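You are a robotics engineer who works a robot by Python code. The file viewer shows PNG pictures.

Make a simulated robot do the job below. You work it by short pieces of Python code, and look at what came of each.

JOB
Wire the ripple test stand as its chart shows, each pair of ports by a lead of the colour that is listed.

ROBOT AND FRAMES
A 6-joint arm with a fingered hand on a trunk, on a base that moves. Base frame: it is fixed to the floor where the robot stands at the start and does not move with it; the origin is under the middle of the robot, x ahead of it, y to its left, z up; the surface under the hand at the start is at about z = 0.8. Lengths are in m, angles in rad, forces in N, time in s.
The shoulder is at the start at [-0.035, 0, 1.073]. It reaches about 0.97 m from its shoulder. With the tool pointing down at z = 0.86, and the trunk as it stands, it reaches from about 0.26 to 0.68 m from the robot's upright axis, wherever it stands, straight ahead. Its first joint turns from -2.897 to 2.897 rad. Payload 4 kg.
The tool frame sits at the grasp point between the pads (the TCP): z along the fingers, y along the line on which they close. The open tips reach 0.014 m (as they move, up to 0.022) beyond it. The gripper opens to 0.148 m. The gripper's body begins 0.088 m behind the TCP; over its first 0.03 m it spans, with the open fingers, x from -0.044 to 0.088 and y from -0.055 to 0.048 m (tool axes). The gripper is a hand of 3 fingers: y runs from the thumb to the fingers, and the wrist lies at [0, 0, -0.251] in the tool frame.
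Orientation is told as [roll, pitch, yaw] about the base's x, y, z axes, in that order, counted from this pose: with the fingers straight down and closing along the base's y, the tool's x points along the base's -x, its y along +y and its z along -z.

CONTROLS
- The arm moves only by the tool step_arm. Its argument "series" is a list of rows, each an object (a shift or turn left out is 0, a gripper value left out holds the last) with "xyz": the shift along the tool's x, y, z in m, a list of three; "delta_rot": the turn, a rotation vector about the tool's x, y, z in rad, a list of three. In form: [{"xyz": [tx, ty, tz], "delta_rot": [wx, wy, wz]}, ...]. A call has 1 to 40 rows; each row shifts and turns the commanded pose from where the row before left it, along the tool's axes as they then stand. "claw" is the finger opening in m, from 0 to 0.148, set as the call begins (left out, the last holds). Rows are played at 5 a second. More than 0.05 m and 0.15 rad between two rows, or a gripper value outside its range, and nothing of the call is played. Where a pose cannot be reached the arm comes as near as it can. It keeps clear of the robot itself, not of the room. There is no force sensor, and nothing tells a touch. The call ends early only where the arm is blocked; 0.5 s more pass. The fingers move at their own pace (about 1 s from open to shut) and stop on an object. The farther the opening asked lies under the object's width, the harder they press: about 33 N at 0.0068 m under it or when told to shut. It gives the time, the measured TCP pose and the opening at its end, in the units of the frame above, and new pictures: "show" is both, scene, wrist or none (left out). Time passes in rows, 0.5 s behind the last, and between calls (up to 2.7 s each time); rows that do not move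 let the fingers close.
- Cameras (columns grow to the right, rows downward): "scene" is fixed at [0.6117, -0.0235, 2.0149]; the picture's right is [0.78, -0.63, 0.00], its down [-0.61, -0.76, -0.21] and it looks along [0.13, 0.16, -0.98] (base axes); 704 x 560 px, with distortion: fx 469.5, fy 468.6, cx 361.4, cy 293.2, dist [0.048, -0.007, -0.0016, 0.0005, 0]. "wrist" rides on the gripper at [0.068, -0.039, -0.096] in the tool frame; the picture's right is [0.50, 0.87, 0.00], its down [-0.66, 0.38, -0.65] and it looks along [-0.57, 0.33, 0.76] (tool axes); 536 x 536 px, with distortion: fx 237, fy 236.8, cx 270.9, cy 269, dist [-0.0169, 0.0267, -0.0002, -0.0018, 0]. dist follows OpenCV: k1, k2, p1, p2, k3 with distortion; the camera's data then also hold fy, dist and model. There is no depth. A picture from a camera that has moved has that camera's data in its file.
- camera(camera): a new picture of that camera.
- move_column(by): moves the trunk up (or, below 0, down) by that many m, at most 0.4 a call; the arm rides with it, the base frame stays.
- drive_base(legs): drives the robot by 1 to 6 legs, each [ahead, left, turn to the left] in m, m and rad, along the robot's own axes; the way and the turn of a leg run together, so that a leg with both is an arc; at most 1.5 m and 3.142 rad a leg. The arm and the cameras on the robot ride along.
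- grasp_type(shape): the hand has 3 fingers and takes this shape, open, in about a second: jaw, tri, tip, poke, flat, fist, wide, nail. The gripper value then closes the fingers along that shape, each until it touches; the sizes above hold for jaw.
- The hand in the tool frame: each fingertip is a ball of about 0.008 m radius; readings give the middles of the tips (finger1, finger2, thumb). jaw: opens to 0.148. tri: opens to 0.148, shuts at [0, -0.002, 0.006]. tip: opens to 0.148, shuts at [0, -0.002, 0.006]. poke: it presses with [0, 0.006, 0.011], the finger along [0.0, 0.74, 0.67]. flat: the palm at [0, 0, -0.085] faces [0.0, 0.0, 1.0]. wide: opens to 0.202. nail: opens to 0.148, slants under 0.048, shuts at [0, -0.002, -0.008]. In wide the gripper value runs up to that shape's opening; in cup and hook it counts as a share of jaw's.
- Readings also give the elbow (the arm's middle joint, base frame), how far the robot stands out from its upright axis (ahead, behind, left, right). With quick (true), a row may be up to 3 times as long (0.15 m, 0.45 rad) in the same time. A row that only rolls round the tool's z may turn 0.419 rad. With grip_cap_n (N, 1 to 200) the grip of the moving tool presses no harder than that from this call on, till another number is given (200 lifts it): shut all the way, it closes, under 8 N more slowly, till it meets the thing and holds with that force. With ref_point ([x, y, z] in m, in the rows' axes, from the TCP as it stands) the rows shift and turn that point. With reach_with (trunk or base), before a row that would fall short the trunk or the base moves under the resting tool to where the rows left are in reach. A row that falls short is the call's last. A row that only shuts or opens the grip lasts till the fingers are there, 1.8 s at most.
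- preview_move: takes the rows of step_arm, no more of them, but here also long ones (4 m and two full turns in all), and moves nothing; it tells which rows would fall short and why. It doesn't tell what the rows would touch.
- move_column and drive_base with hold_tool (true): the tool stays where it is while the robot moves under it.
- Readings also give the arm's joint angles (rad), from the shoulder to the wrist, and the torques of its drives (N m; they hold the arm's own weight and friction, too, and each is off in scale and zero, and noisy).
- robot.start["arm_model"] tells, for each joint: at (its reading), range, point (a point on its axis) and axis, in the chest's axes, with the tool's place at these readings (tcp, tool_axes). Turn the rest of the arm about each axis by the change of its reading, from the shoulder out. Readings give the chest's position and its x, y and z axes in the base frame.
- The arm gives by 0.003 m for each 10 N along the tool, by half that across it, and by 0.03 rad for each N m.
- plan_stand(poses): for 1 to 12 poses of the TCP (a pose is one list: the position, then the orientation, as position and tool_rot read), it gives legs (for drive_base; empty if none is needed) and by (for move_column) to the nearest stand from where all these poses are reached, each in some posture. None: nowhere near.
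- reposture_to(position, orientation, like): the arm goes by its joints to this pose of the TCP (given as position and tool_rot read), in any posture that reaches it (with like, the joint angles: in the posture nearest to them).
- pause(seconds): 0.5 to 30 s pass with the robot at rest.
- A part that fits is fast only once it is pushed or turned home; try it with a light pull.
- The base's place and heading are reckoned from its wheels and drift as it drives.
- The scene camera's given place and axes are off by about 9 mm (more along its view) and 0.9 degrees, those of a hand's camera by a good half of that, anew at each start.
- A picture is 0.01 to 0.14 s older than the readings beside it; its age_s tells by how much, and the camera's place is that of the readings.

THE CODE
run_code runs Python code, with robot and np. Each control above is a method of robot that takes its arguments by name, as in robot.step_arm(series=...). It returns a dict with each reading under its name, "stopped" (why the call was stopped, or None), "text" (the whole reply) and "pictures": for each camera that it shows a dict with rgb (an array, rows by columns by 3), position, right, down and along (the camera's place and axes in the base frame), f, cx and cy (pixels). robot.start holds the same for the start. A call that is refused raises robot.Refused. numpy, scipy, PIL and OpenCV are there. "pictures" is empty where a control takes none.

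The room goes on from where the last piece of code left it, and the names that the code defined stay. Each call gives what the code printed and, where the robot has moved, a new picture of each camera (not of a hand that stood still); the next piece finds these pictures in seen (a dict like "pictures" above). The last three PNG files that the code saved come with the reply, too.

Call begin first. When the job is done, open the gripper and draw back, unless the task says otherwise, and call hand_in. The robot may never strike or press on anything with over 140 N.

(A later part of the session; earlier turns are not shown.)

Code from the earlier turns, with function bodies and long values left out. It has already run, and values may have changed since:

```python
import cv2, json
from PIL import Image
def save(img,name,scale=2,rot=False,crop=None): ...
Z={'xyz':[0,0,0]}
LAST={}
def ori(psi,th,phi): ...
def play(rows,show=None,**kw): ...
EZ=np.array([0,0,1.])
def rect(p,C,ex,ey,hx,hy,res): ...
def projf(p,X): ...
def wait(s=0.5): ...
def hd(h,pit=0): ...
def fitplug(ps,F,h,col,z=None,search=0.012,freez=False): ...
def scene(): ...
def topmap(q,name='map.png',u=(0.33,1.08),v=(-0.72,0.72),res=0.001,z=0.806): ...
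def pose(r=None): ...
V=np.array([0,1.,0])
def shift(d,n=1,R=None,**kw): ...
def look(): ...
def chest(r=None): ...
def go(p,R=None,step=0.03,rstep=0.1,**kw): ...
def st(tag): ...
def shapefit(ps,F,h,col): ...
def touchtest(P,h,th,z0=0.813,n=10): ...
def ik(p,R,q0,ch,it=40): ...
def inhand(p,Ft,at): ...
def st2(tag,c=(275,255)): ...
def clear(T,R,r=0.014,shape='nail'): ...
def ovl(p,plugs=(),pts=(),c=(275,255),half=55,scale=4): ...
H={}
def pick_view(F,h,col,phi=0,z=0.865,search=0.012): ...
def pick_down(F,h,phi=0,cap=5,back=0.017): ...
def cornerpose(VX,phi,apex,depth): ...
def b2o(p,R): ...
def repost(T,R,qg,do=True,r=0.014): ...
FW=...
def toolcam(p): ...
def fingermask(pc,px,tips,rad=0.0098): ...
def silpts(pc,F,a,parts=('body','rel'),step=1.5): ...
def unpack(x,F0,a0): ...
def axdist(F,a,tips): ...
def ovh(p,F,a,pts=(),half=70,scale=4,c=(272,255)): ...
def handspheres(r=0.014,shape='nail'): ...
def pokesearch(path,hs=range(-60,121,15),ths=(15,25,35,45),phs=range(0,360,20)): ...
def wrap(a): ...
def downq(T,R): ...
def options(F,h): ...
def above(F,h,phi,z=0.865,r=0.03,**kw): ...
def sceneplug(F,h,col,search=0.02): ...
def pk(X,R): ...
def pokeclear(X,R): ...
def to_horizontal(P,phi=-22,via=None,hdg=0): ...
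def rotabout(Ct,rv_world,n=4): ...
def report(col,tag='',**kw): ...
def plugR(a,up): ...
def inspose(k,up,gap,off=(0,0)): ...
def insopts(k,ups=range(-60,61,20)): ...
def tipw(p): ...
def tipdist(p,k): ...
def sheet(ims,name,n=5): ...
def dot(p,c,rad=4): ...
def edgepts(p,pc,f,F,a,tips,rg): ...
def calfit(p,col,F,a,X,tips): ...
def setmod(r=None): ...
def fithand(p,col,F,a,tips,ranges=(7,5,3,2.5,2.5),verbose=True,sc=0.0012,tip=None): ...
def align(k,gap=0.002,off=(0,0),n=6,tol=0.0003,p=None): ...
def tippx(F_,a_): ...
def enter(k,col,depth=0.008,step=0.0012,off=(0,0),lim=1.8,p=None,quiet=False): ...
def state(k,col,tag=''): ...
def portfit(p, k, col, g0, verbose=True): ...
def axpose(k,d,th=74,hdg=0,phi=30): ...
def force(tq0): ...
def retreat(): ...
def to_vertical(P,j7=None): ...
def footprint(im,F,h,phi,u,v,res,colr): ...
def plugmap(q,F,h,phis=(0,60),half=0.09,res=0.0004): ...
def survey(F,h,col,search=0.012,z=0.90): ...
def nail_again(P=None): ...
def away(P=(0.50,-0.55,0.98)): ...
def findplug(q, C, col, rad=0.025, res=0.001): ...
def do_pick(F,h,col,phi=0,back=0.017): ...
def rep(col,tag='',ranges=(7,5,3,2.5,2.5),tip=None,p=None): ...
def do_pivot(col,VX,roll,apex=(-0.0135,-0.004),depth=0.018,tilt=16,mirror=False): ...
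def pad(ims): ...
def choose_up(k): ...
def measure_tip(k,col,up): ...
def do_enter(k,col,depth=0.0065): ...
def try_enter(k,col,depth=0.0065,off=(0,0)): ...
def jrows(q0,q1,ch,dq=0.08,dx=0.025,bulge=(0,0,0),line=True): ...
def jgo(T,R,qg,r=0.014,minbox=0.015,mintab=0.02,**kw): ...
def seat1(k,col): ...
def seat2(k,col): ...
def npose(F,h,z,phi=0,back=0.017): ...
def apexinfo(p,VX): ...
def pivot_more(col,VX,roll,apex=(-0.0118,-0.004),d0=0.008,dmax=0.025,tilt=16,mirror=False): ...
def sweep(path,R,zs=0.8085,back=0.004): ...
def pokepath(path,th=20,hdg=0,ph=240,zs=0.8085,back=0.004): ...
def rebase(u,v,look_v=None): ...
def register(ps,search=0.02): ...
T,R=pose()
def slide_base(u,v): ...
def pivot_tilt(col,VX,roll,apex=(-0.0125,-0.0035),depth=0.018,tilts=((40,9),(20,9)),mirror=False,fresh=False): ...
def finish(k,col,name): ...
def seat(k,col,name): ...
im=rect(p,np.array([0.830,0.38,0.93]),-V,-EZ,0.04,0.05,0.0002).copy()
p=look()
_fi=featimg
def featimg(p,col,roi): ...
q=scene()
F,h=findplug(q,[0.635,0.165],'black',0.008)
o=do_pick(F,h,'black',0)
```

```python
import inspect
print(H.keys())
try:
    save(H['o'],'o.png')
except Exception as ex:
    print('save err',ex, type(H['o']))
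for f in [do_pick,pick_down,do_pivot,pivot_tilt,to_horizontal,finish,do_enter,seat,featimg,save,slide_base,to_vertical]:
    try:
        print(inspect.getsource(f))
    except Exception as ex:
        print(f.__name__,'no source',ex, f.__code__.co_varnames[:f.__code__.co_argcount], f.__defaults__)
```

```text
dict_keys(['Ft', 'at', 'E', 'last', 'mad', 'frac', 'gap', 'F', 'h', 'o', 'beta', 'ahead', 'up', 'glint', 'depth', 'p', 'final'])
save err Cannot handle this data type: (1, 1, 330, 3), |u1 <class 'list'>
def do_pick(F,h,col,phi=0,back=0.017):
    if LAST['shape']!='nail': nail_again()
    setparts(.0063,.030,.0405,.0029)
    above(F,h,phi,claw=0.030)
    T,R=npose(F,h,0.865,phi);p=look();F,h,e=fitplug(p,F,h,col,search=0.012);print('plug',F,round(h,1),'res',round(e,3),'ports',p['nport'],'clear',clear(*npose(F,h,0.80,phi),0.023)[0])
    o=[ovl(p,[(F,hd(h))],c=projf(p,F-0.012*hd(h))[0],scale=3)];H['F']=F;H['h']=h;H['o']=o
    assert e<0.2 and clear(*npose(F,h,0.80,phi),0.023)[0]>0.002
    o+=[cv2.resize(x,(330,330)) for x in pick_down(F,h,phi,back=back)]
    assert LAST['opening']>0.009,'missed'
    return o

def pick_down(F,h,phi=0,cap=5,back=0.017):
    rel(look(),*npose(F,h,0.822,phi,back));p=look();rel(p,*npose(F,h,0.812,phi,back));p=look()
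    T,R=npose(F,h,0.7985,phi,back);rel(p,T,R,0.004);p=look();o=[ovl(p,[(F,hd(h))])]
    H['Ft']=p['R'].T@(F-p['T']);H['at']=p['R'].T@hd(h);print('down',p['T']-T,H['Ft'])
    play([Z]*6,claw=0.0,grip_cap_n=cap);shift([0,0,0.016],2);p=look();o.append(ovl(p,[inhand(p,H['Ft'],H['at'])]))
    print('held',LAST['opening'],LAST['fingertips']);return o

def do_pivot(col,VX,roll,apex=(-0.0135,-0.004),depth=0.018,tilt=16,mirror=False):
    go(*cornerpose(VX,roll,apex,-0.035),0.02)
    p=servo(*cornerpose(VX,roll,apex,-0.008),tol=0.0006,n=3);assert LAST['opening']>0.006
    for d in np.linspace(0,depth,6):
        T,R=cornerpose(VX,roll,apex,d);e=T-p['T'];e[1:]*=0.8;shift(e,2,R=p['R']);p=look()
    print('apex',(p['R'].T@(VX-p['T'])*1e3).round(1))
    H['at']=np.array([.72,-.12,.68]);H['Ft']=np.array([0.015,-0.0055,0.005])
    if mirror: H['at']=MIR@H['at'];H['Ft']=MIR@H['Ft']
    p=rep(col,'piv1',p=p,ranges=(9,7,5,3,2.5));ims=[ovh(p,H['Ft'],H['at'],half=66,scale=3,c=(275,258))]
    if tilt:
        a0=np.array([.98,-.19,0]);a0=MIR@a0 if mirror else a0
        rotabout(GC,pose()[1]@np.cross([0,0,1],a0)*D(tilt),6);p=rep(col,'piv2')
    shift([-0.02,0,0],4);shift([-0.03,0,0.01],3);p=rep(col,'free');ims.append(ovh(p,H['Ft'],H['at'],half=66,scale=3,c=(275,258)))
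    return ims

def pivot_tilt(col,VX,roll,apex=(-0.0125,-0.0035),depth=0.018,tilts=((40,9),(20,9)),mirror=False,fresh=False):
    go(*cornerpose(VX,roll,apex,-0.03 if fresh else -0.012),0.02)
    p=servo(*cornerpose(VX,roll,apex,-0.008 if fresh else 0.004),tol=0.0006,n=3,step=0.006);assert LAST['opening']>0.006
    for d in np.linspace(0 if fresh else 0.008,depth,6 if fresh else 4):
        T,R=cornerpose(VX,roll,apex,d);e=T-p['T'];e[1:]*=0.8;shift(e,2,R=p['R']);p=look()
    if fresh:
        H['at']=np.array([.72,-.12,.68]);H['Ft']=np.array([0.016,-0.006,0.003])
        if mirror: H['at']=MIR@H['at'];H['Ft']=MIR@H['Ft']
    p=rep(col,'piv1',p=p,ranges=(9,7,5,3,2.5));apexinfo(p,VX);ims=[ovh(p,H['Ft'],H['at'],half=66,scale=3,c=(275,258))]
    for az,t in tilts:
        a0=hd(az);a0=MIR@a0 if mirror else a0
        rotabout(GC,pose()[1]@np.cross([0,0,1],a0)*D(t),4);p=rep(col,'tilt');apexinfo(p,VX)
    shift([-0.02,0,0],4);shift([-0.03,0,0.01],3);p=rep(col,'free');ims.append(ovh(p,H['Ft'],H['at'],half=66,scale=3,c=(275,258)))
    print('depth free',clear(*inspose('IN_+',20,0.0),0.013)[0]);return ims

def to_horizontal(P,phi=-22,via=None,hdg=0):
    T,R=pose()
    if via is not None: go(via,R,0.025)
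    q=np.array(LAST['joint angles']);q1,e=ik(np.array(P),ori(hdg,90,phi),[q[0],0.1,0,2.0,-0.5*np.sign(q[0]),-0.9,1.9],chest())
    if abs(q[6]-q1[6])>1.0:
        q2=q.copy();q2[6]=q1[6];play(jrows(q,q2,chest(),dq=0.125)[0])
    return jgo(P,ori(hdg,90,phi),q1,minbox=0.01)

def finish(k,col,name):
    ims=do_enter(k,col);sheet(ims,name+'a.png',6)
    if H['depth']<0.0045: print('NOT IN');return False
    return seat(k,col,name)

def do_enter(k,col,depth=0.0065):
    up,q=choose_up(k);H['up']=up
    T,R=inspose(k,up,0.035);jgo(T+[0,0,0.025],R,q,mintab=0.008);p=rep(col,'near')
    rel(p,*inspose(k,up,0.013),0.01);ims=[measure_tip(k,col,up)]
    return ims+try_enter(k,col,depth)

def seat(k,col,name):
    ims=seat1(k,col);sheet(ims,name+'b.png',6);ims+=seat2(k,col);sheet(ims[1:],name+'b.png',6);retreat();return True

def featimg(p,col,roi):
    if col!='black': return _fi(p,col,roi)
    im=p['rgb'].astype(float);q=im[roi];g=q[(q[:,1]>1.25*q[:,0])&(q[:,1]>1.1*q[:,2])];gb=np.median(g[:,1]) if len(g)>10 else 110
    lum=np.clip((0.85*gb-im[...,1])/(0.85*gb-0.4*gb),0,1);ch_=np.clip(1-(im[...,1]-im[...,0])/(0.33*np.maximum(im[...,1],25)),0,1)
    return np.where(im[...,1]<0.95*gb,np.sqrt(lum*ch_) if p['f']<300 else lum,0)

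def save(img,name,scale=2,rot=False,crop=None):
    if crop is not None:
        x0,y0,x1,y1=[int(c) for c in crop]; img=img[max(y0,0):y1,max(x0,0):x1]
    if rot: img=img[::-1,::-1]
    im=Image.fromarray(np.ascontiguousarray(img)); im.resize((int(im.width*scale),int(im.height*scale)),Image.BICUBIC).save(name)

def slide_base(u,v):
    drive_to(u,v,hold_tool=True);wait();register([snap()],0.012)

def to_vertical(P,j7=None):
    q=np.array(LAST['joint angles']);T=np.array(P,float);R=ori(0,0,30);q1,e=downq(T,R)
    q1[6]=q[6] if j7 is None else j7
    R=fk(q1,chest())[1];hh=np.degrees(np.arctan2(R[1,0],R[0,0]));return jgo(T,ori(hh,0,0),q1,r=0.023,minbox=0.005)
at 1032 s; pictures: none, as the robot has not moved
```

```python
save(H['o'][0],'o.png',2)
p=look();save(p['rgb'],'w.png',2)
topmap(scene(),'map.png',u=(0.38,1.0),v=(-0.65,0.65),res=0.0008)
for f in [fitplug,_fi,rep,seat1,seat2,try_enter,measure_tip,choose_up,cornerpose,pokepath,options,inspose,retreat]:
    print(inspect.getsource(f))
```

```text
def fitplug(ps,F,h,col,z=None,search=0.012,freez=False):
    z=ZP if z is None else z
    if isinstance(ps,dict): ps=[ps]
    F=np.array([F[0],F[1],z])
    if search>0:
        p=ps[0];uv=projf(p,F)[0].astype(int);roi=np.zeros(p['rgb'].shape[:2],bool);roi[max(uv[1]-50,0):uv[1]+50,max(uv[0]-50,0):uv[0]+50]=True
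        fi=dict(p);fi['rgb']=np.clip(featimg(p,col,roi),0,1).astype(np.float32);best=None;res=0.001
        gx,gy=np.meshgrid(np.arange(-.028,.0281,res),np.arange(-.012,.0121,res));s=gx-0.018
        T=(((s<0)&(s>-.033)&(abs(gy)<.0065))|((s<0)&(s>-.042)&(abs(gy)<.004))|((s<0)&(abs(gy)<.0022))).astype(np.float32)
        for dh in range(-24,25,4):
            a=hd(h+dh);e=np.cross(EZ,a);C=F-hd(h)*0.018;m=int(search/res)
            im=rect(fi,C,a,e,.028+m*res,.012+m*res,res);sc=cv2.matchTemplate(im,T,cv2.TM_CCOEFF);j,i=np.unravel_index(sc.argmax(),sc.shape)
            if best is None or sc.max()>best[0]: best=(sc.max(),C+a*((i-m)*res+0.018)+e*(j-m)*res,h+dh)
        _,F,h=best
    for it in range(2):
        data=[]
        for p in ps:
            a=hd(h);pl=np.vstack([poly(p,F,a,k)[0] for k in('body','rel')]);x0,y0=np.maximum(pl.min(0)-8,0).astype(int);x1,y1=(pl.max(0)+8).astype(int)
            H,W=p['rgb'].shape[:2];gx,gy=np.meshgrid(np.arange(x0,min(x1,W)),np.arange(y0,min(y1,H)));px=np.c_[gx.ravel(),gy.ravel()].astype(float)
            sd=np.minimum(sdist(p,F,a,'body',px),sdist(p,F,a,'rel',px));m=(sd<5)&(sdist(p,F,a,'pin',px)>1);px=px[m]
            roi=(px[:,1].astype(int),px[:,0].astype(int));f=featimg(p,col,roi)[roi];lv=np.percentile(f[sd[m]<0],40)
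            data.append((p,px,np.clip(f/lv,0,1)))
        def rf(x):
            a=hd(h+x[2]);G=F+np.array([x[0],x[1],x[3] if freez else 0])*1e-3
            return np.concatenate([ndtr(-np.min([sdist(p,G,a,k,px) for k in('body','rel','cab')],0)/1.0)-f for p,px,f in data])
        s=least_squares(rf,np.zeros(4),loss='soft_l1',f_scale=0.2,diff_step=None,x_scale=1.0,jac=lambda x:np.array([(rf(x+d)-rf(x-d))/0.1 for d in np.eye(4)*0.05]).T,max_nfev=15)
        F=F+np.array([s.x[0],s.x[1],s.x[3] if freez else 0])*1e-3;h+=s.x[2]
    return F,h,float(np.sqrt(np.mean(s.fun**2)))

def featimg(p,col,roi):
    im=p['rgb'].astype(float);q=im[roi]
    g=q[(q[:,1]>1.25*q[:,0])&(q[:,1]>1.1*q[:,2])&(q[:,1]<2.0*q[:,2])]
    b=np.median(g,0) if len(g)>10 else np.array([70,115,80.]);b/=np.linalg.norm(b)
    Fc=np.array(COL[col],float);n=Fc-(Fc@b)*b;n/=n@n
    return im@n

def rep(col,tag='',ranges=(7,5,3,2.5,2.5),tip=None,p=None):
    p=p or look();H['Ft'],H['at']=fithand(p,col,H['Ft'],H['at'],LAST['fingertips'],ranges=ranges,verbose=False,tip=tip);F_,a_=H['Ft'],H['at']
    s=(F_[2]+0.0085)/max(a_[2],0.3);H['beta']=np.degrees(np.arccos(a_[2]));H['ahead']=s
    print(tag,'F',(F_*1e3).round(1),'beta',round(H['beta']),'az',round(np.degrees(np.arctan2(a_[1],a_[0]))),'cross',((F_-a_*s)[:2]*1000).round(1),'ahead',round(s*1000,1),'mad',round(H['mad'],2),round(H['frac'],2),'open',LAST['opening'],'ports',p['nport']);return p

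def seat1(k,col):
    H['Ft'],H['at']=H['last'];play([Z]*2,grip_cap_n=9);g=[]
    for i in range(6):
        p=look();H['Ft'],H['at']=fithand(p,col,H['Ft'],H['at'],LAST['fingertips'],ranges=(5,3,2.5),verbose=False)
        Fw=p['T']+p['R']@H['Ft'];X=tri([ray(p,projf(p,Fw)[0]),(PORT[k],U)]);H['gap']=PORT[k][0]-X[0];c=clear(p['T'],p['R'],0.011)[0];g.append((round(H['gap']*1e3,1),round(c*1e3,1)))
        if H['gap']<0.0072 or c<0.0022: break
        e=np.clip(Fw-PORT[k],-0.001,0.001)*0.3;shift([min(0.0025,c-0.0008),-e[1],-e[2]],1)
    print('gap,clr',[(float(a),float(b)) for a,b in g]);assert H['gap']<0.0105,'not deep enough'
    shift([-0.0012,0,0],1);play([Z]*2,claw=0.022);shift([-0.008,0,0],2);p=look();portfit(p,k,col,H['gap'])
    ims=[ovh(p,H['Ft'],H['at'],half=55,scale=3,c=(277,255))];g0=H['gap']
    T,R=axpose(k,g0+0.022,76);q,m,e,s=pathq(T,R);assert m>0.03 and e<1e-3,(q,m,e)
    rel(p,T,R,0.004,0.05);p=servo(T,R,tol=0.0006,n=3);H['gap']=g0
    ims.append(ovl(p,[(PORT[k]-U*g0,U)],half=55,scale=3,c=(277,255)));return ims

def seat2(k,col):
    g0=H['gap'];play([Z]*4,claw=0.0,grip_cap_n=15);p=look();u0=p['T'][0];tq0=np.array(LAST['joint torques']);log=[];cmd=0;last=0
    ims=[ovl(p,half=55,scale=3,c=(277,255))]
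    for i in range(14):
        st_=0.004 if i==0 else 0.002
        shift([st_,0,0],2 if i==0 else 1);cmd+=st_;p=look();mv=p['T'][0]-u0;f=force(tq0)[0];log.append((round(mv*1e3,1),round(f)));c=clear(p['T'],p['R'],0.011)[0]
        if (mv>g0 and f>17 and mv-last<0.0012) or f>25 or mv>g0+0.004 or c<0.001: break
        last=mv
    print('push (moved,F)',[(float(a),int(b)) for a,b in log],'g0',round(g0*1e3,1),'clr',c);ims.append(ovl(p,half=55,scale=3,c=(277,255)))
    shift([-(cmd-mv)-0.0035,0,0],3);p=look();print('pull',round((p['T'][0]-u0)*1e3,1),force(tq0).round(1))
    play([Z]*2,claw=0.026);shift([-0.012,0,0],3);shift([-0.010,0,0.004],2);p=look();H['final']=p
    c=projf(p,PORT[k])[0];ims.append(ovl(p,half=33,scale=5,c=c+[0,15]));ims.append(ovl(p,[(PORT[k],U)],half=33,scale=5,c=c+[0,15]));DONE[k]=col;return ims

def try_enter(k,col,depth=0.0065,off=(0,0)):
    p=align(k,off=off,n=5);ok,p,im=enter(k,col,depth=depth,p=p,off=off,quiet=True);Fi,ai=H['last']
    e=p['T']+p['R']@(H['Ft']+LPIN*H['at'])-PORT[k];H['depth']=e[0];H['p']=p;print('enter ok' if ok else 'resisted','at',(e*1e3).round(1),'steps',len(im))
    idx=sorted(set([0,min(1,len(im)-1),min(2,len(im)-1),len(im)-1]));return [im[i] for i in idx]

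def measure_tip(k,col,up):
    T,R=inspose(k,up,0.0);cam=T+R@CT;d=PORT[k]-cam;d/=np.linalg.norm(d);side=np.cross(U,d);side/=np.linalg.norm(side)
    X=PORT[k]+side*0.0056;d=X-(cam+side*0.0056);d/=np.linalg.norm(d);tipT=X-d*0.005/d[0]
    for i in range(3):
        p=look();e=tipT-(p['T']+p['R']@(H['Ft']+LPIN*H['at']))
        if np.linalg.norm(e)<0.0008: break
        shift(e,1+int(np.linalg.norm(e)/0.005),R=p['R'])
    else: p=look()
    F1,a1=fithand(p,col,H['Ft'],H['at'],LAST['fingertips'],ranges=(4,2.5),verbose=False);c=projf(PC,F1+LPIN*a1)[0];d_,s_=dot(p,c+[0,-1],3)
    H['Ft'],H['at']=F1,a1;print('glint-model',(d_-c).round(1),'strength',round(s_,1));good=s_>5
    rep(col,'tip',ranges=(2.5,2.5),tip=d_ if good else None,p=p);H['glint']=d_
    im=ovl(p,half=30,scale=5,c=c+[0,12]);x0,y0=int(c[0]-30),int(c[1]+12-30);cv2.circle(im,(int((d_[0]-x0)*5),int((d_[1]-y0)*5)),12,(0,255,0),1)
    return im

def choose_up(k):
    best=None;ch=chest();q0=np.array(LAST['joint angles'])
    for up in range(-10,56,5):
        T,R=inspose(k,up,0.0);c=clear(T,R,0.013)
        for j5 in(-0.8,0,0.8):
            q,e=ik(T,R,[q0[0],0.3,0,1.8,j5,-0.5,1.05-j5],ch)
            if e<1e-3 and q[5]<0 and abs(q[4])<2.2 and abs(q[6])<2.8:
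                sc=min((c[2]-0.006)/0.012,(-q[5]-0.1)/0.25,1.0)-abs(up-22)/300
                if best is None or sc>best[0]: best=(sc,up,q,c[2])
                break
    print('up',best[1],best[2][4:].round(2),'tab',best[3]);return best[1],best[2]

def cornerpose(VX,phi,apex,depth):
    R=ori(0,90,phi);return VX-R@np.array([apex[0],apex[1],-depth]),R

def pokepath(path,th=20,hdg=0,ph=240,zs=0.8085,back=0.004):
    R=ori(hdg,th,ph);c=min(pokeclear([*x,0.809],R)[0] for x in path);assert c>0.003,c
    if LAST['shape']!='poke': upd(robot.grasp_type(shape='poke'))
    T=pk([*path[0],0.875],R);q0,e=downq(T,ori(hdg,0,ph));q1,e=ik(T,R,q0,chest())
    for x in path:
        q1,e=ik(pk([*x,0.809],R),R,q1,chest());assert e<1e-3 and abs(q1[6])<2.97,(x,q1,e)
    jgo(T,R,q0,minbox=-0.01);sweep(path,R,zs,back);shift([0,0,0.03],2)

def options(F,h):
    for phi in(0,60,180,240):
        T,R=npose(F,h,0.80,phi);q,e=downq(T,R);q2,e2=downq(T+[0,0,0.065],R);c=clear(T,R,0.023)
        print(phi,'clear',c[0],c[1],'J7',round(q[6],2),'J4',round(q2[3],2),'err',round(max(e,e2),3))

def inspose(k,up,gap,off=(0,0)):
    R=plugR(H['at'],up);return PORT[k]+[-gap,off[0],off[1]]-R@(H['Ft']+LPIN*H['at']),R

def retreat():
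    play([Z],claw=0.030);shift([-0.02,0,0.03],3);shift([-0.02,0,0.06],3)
at 1032 s; pictures: o.png, w.png, map.png
```

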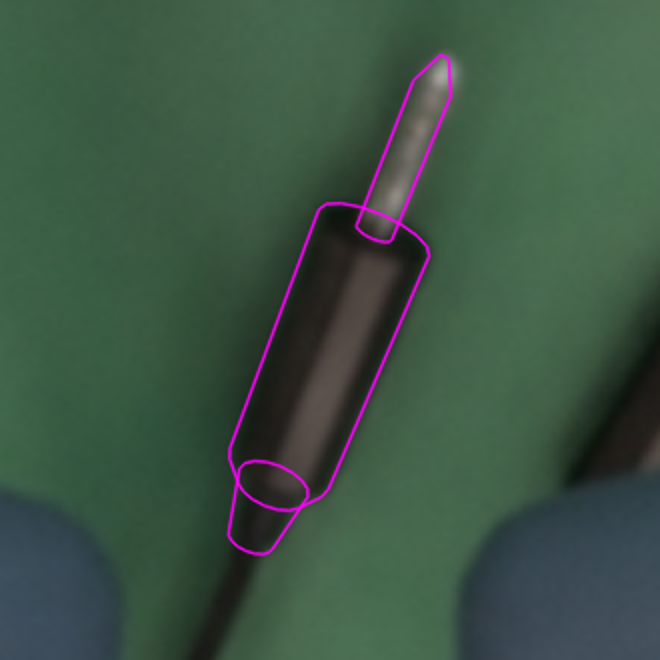

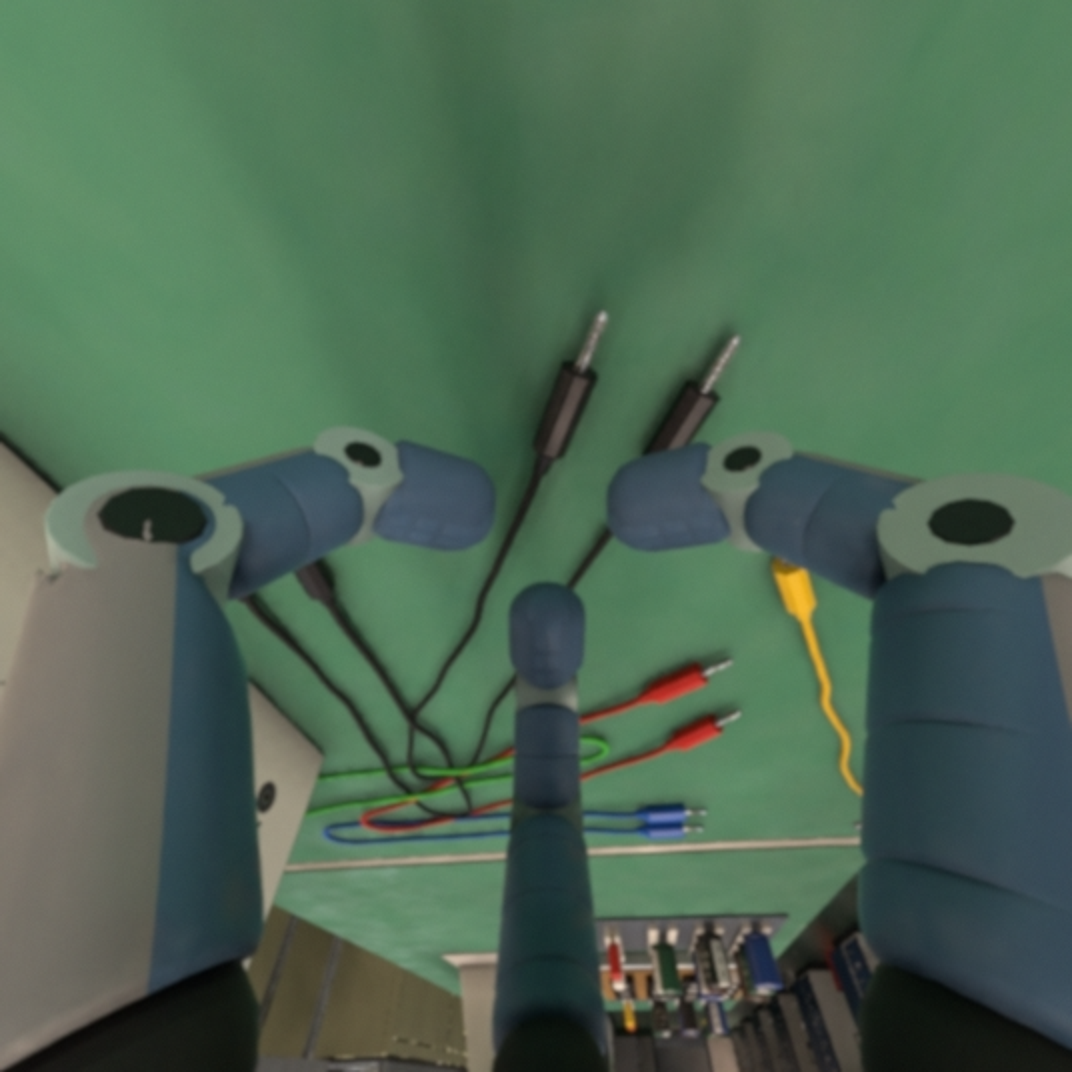

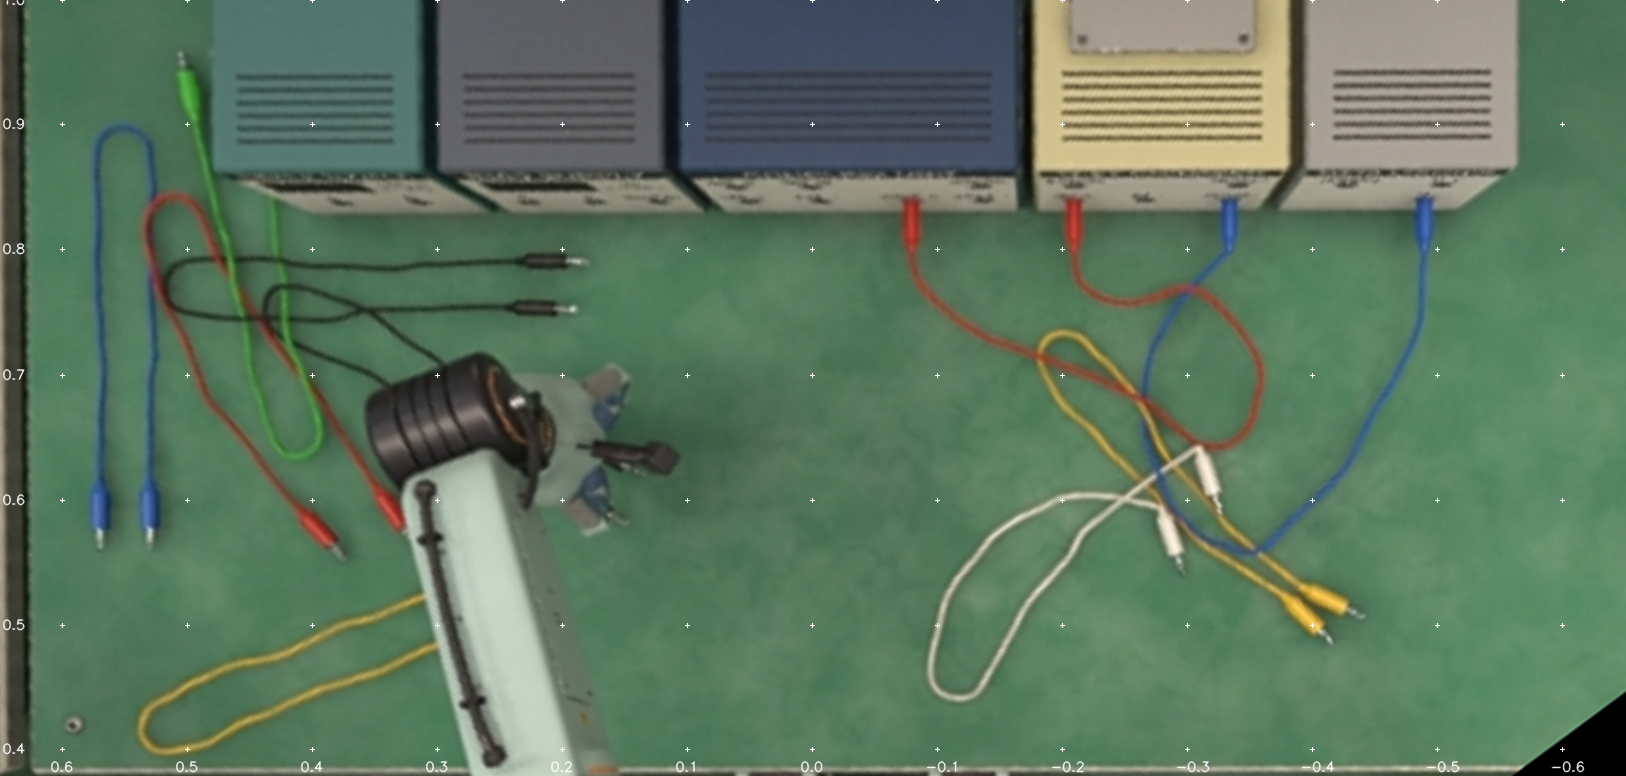

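```python
def featimg(p,col,roi):
    if col!='black': return _fi(p,col,roi)
    im=p['rgb'].astype(float);q=im[roi];g=q[(q[:,1]>1.25*q[:,0])&(q[:,1]>1.1*q[:,2])];gb=np.median(g[:,1]) if len(g)>10 else 110
    lum=np.clip((0.85*gb-im[...,1])/(0.85*gb-0.4*gb),0,1);ch_=np.clip(1-(im[...,1]-im[...,0])/(0.33*np.maximum(im[...,1],25)),0,1)
    return np.where(im[...,1]<1.0*gb,ch_ if p['f']<300 else lum,0)
F,h=H['F'],H['h']
p=look();F2,h2,e=fitplug(p,F,h,'black',search=0);print(F,h,F2,h2,e)
if e<0.25: F,h=F2,h2
o=[ovl(p,[(F,hd(h))],c=projf(p,F-0.012*hd(h))[0],scale=3)]
o+=[cv2.resize(x,(330,330)) for x in pick_down(F,h,0)]
sheet(o,'pick.png',3)
print(FW)
```

```text
[0.628 0.151 0.805] -117.49096907664237 [0.6278 0.1511 0.805 ] -117.27217510281756 0.370876804299772
down [ 0.0006 -0.0017  0.0008] [ 0.0158 -0.0028 -0.0057]
held 0.0169 [[0.0133, 0.008, -0.0082], [-0.0138, 0.0086, -0.009], [0.0007, -0.0171, -0.0078]]
{'blue': (-1.3, -0.3, 1.2), 'red': (1.2, -1.0, -0.3), 'yellow': (1.0, 0.1, -1.1), 'green': (-0.3, 1.2, -1.0), 'white': (1.0, 0.1, -0.2), 'black': (-0.2, -0.6, -0.6)}
at 1037 s; pictures: scene, wrist, pick.png
```

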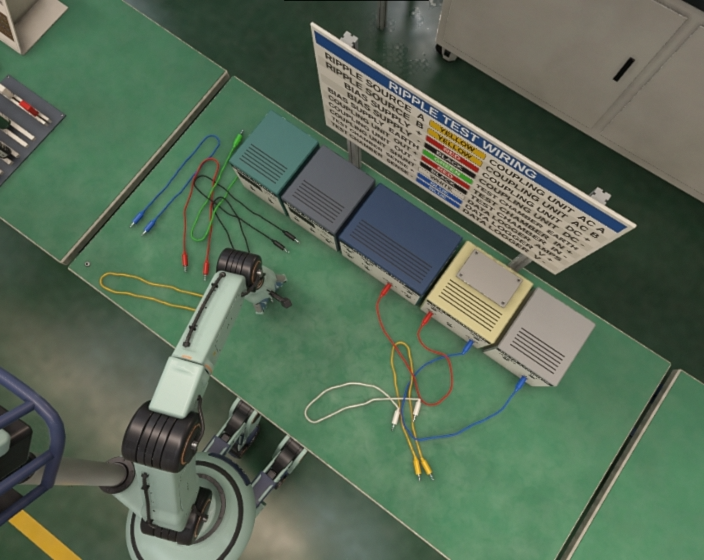

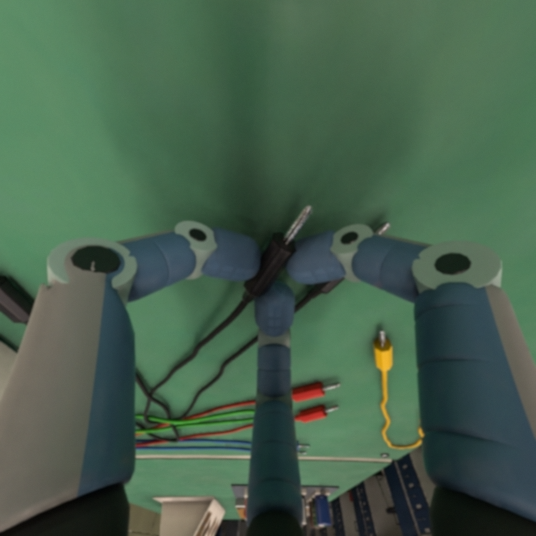

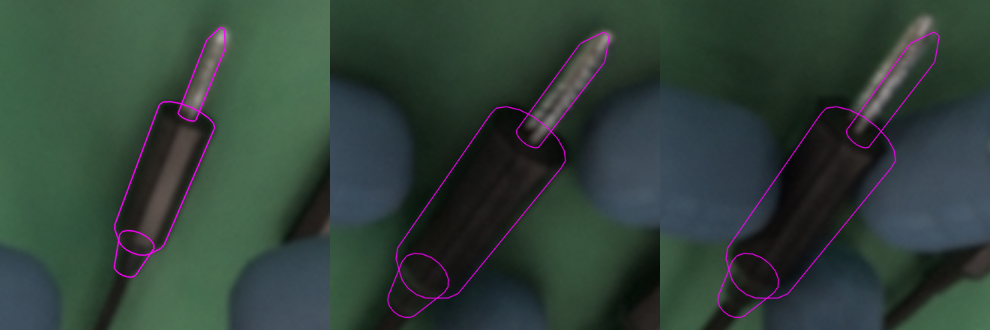

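```python
shift([0,0,0.03],3);p=rep('black','held');ims=[ovh(p,H['Ft'],H['at'],half=66,scale=3,c=(275,258))]
T,R=pose();go([0.62,0.04,0.87],R,0.015);p=rep('black','held');ims.append(ovh(p,H['Ft'],H['at'],half=66,scale=3,c=(275,258)))
sheet(ims,'h.png',3)
topmap(scene(),'map.png',u=(0.38,1.0),v=(-0.3,0.65),res=0.0007)
```

```text
held F [18.8 -5.1 -8.3] beta 92 az -3 cross [18.  -5.1] ahead 0.7 mad 0.13 0.94 open 0.0169 ports 0
held F [18.8 -5.3 -8.5] beta 92 az -3 cross [18.9 -5.3] ahead -0.1 mad 0.17 0.9 open 0.0169 ports 0
at 1040 s; pictures: scene, wrist, h.png, map.png
```

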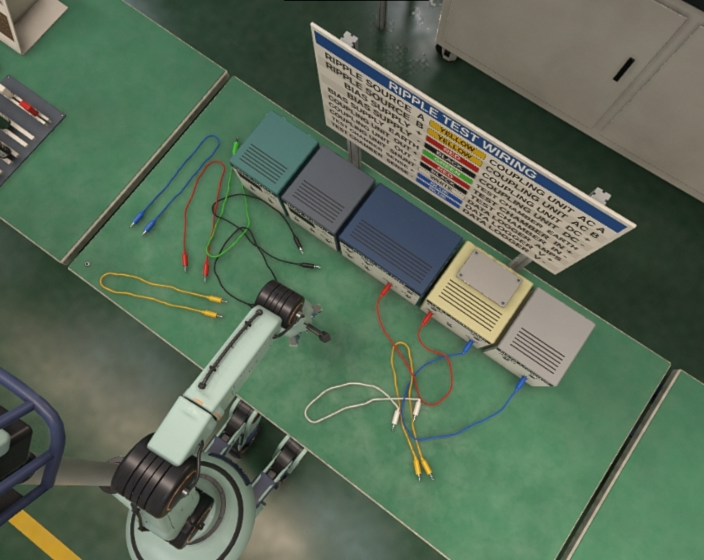

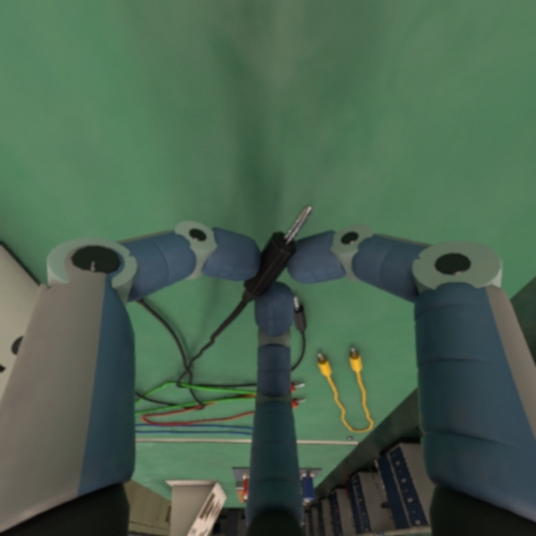

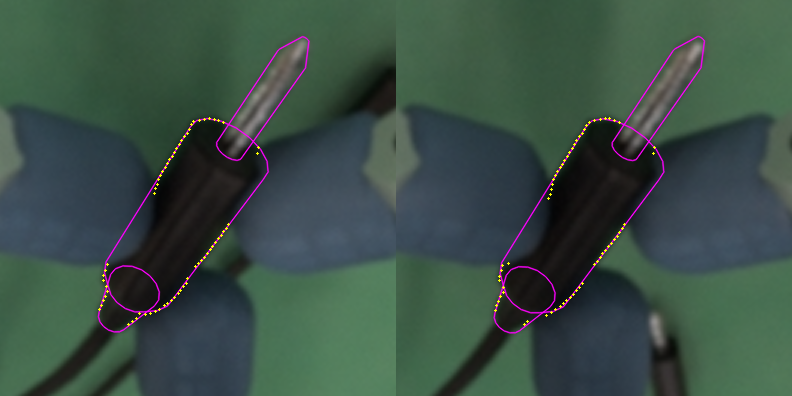

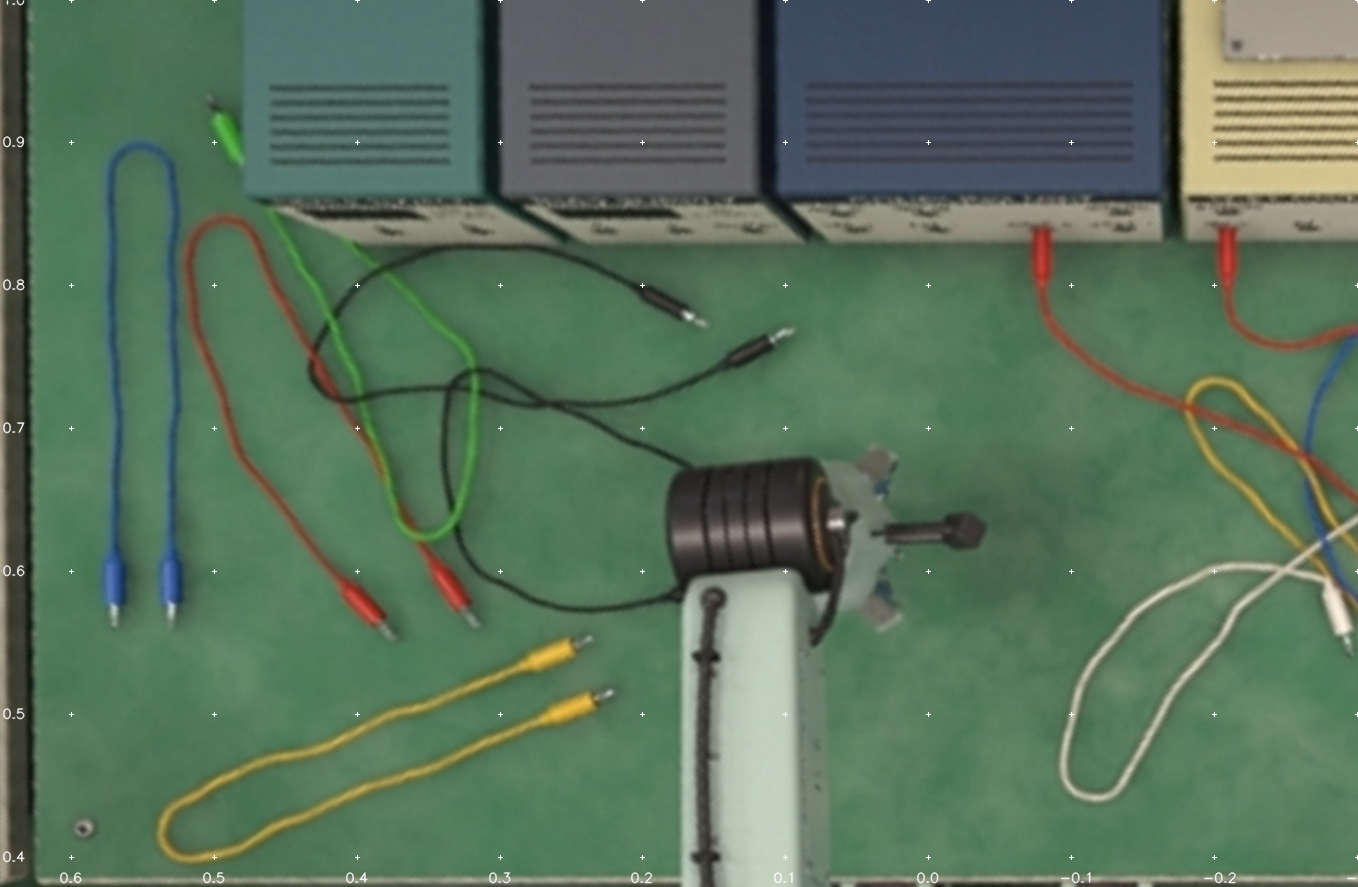

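```python
topmap(scene(),'map.png',u=(0.55,0.87),v=(0.12,0.52),res=0.0003)
p=look();save(p['rgb'],'w.png',6,crop=(120,280,330,450))
```

```text
at 1040 s; pictures: map.png, w.png
```

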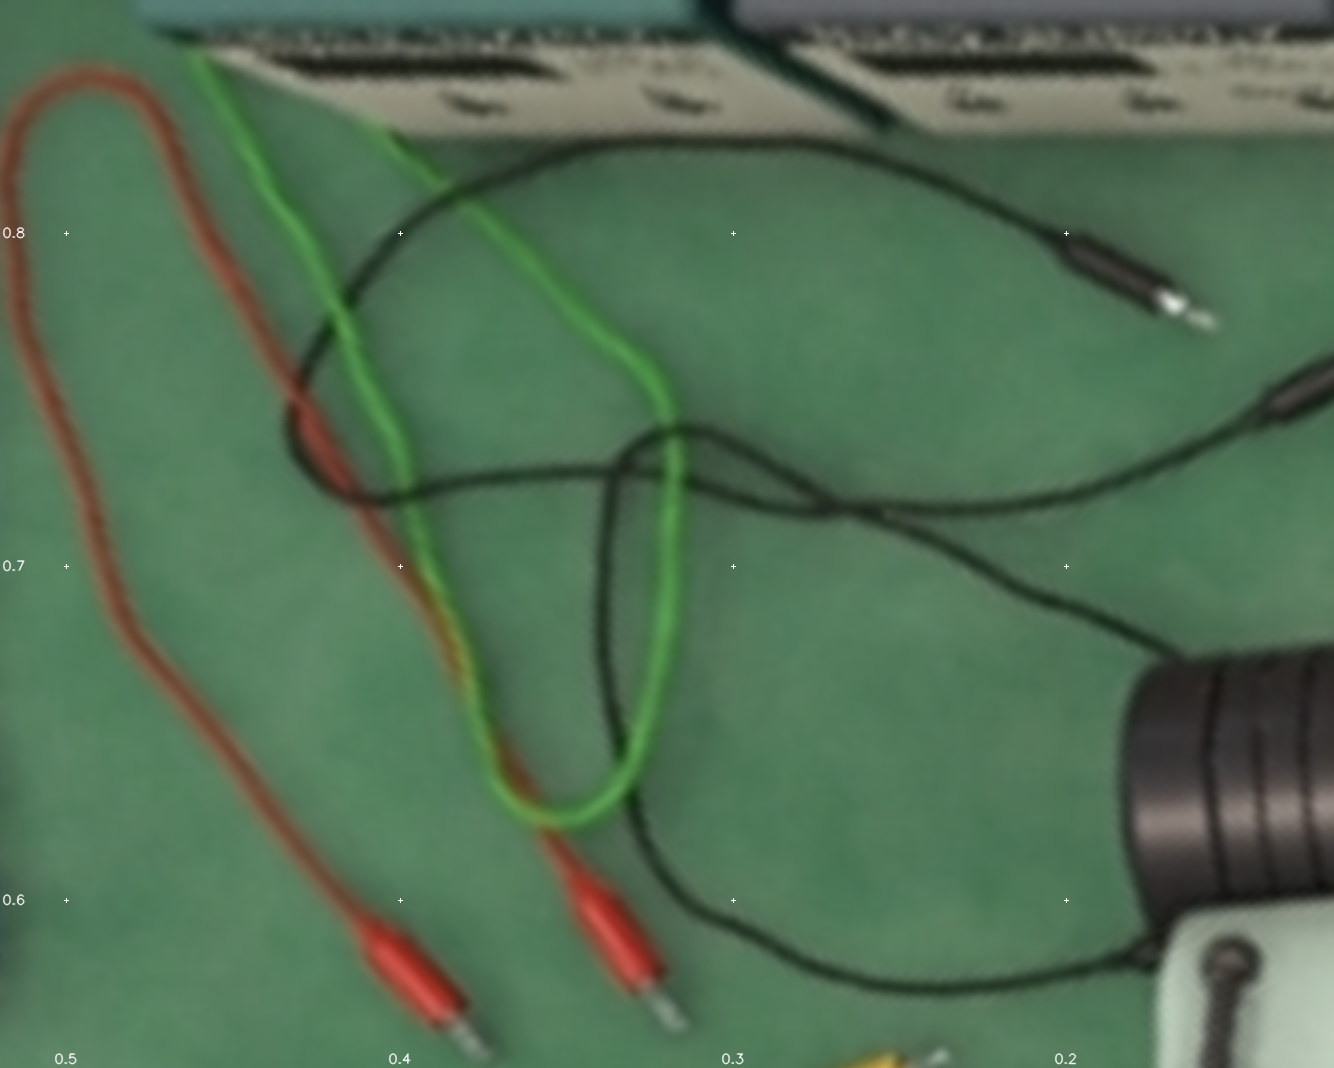

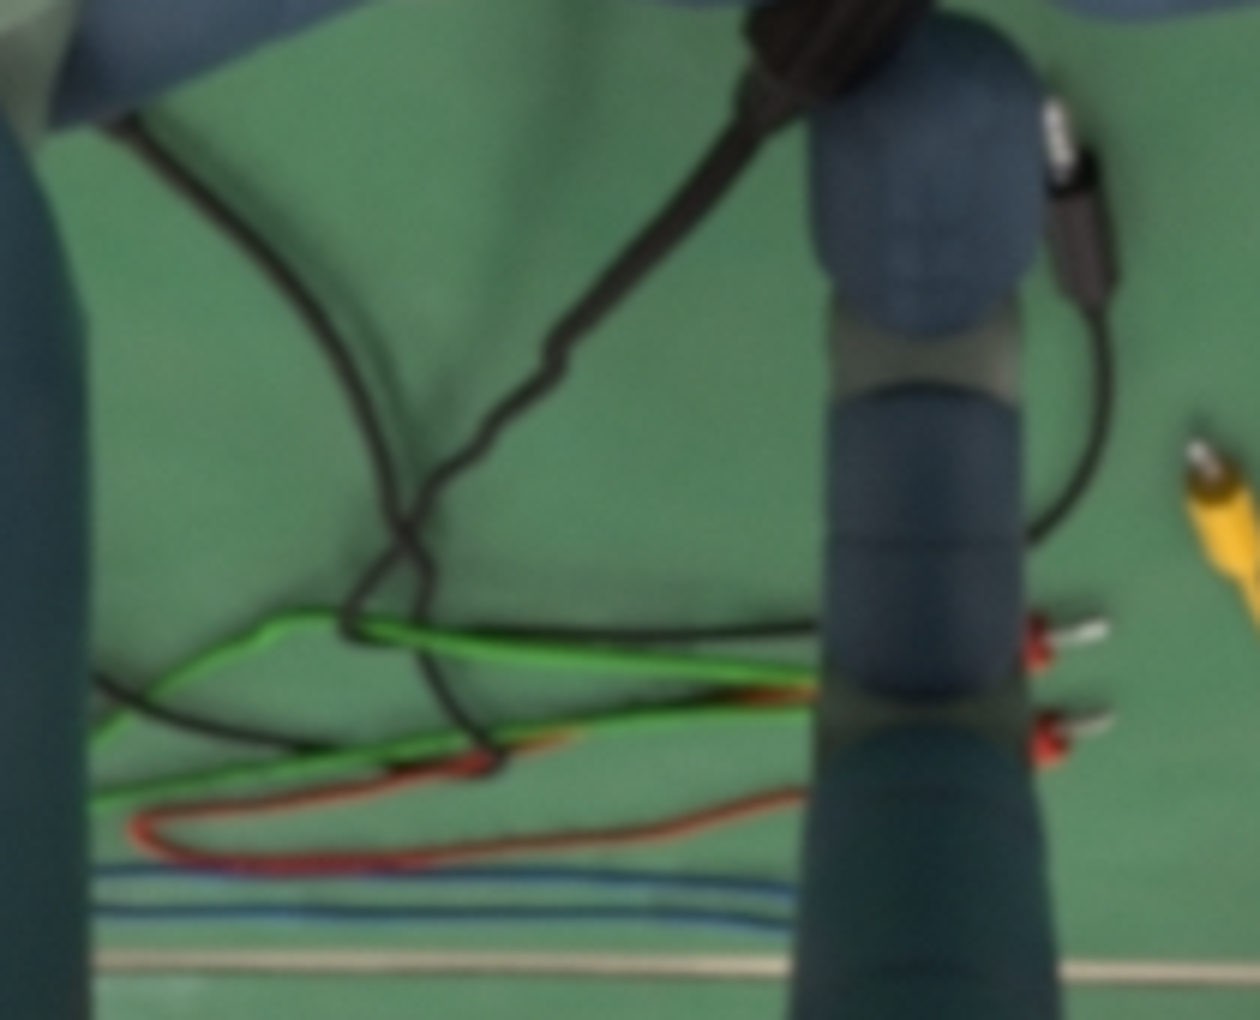

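```python
T,R=pose()
for P in [(0.65,0.12,1.02),(0.66,0.22,1.10),(0.64,0.22,1.2),(0.6,0.15,1.3)]:
    q,e=ik(np.array(P),R,np.array(LAST['joint angles']),chest());print(P,q.round(2),round(e,4))
go([0.63,0.07,0.95],R,0.02);go([0.65,0.12,1.02],R,0.02);go([0.66,0.20,1.10],R,0.02)
p=look();print(LAST['opening'])
save(scene()['rgb'],'s.png',4,crop=(80,100,380,360))
```

```text
(0.65, 0.12, 1.02) [-0.28  0.26  0.    0.88 -0.07  1.76 -2.41] 0.0
(0.66, 0.22, 1.1) [-0.49  0.4   0.    0.5  -0.12  2.01 -2.23] 0.0425
(0.64, 0.22, 1.2) [-0.54  0.3   0.    0.5  -0.11  2.12 -2.18] 0.1016
(0.6, 0.15, 1.3) [-0.45  0.16  0.    0.5  -0.09  2.25 -2.26] 0.1407
Traceback (most recent call last):
  File "code97", line 4, in <module>
    go([0.63,0.07,0.95],R,0.02);go([0.65,0.12,1.02],R,0.02);go([0.66,0.20,1.10],R,0.02)
                                                            ~~^^^^^^^^^^^^^^^^^^^^^^^^^
  File "code18", line 5, in go
    if m<0.02 or e>0.002 or s<0.15: raise RuntimeError(f'bad path q={q.round(2)} marg={m:.2f} err={e:.3f} sing={s:.2f}')
                                    ^^^^^^^^^^^^^^^^^^^^^^^^^^^^^^^^^^^^^^^^^^^^^^^^^^^^^^^^^^^^^^^^^^^^^^^^^^^^^^^^^^^^
RuntimeError: bad path q=[-0.46  0.4   0.    0.5  -0.11  2.02 -2.26] marg=-0.26 err=0.169 sing=1.78
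at 1043 s; pictures: scene, wrist
```

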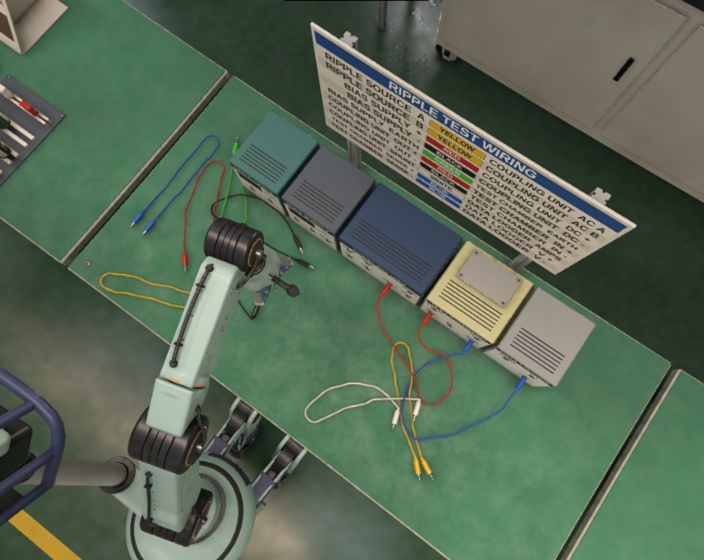

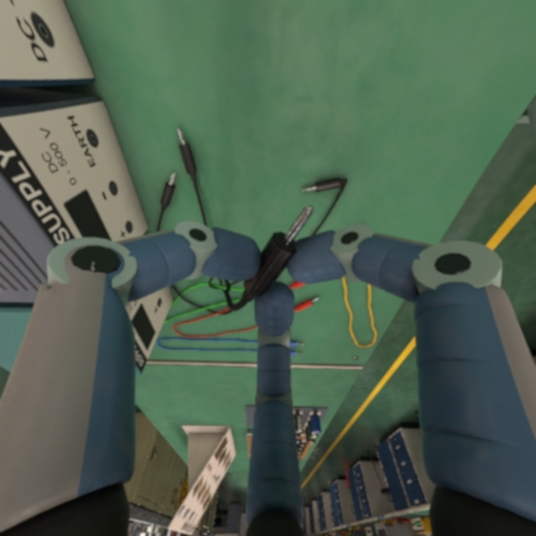

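```python
print(LAST['joint angles'])
to_horizontal([0.69,0.16,1.10],phi=-22)
p=look();print(LAST['opening'],LAST['joint angles'])
save(scene()['rgb'],'s.png',4,crop=(80,100,380,360))
```

```text
[-0.283, 0.262, 0.0, 0.88, -0.072, 1.763, -2.4]
0.017 [-0.557, -0.218, 0.0, 2.066, 0.843, -0.752, 1.126]
at 1057 s; pictures: scene, wrist, s.png
```

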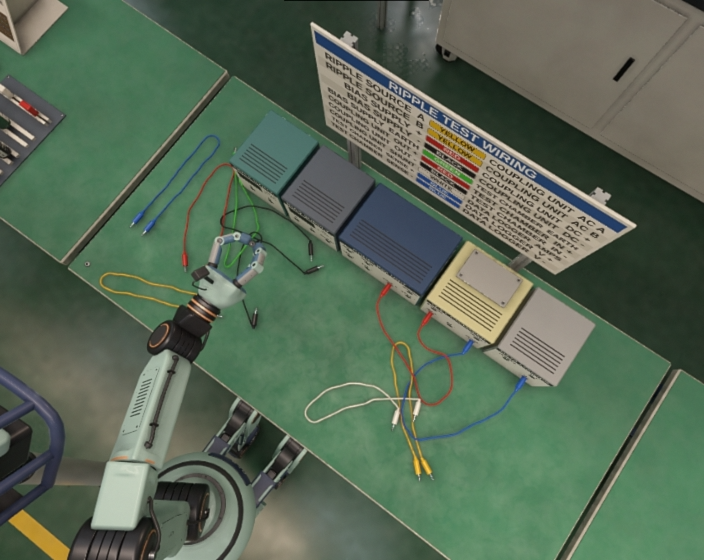

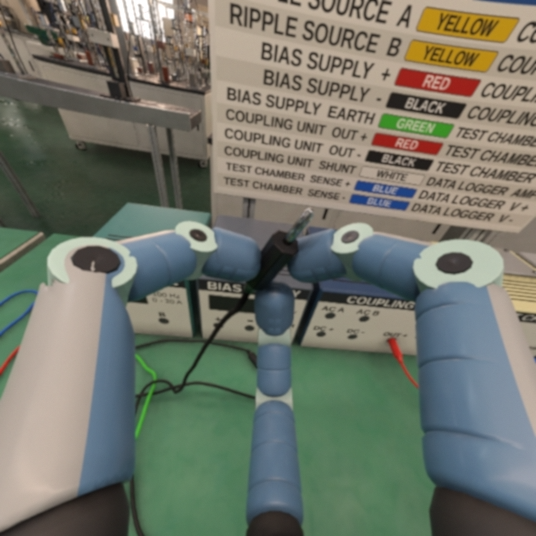

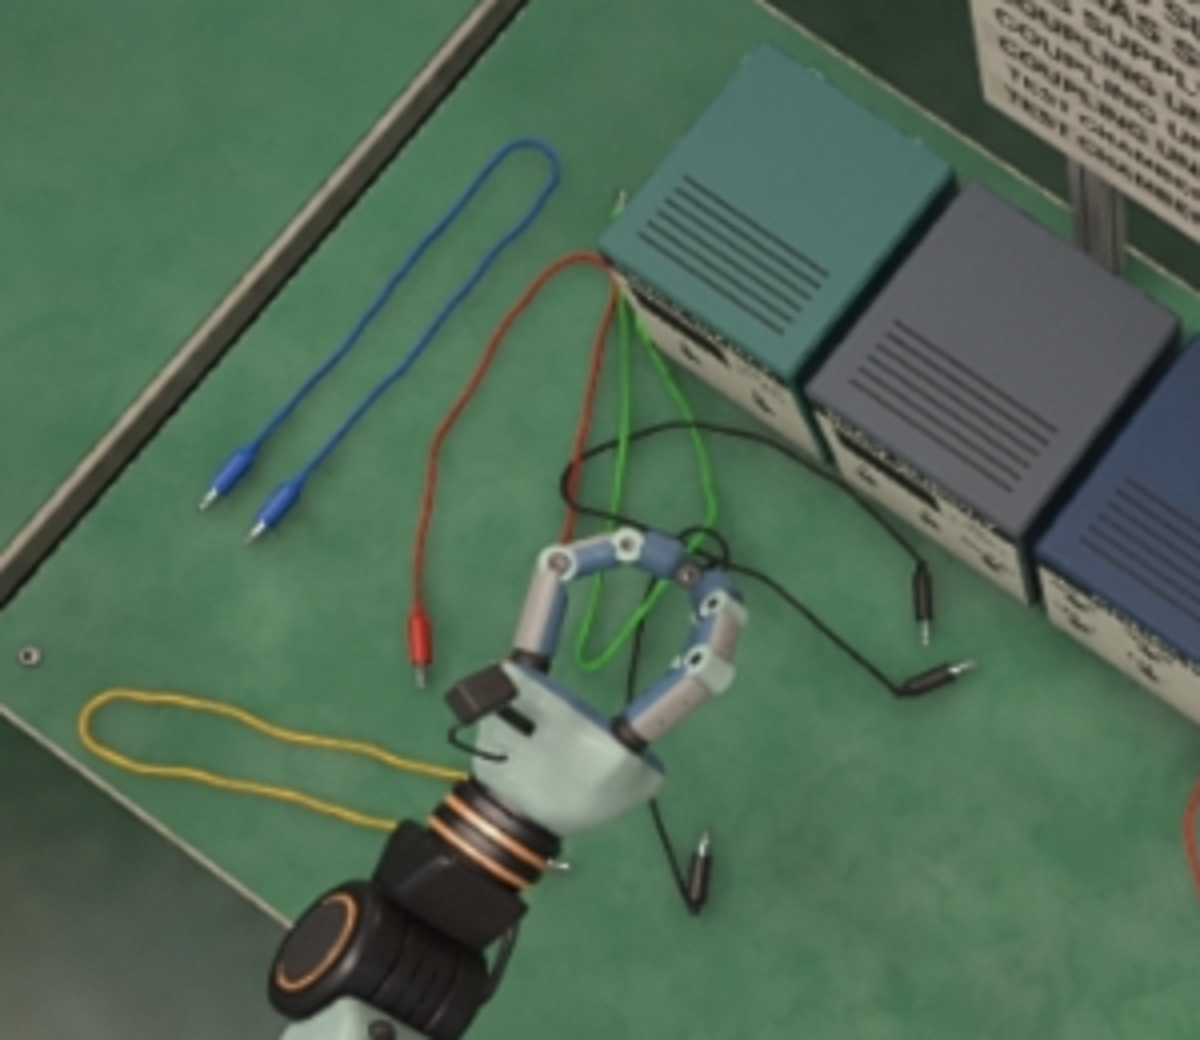

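```python
T,R=pose();ims=[]
for P in [(0.71,0.17,1.20),(0.72,0.16,1.30)]:
    go(P,R,0.015);wait();p=look();print(LAST['opening']);ims.append(cv2.resize(scene()['rgb'][100:360,80:380],(900,780),interpolation=cv2.INTER_CUBIC))
Image.fromarray(np.hstack(ims)).save('s.png')
```

```text
0.0169
0.0171
at 1062 s; pictures: scene, wrist, s.png
```

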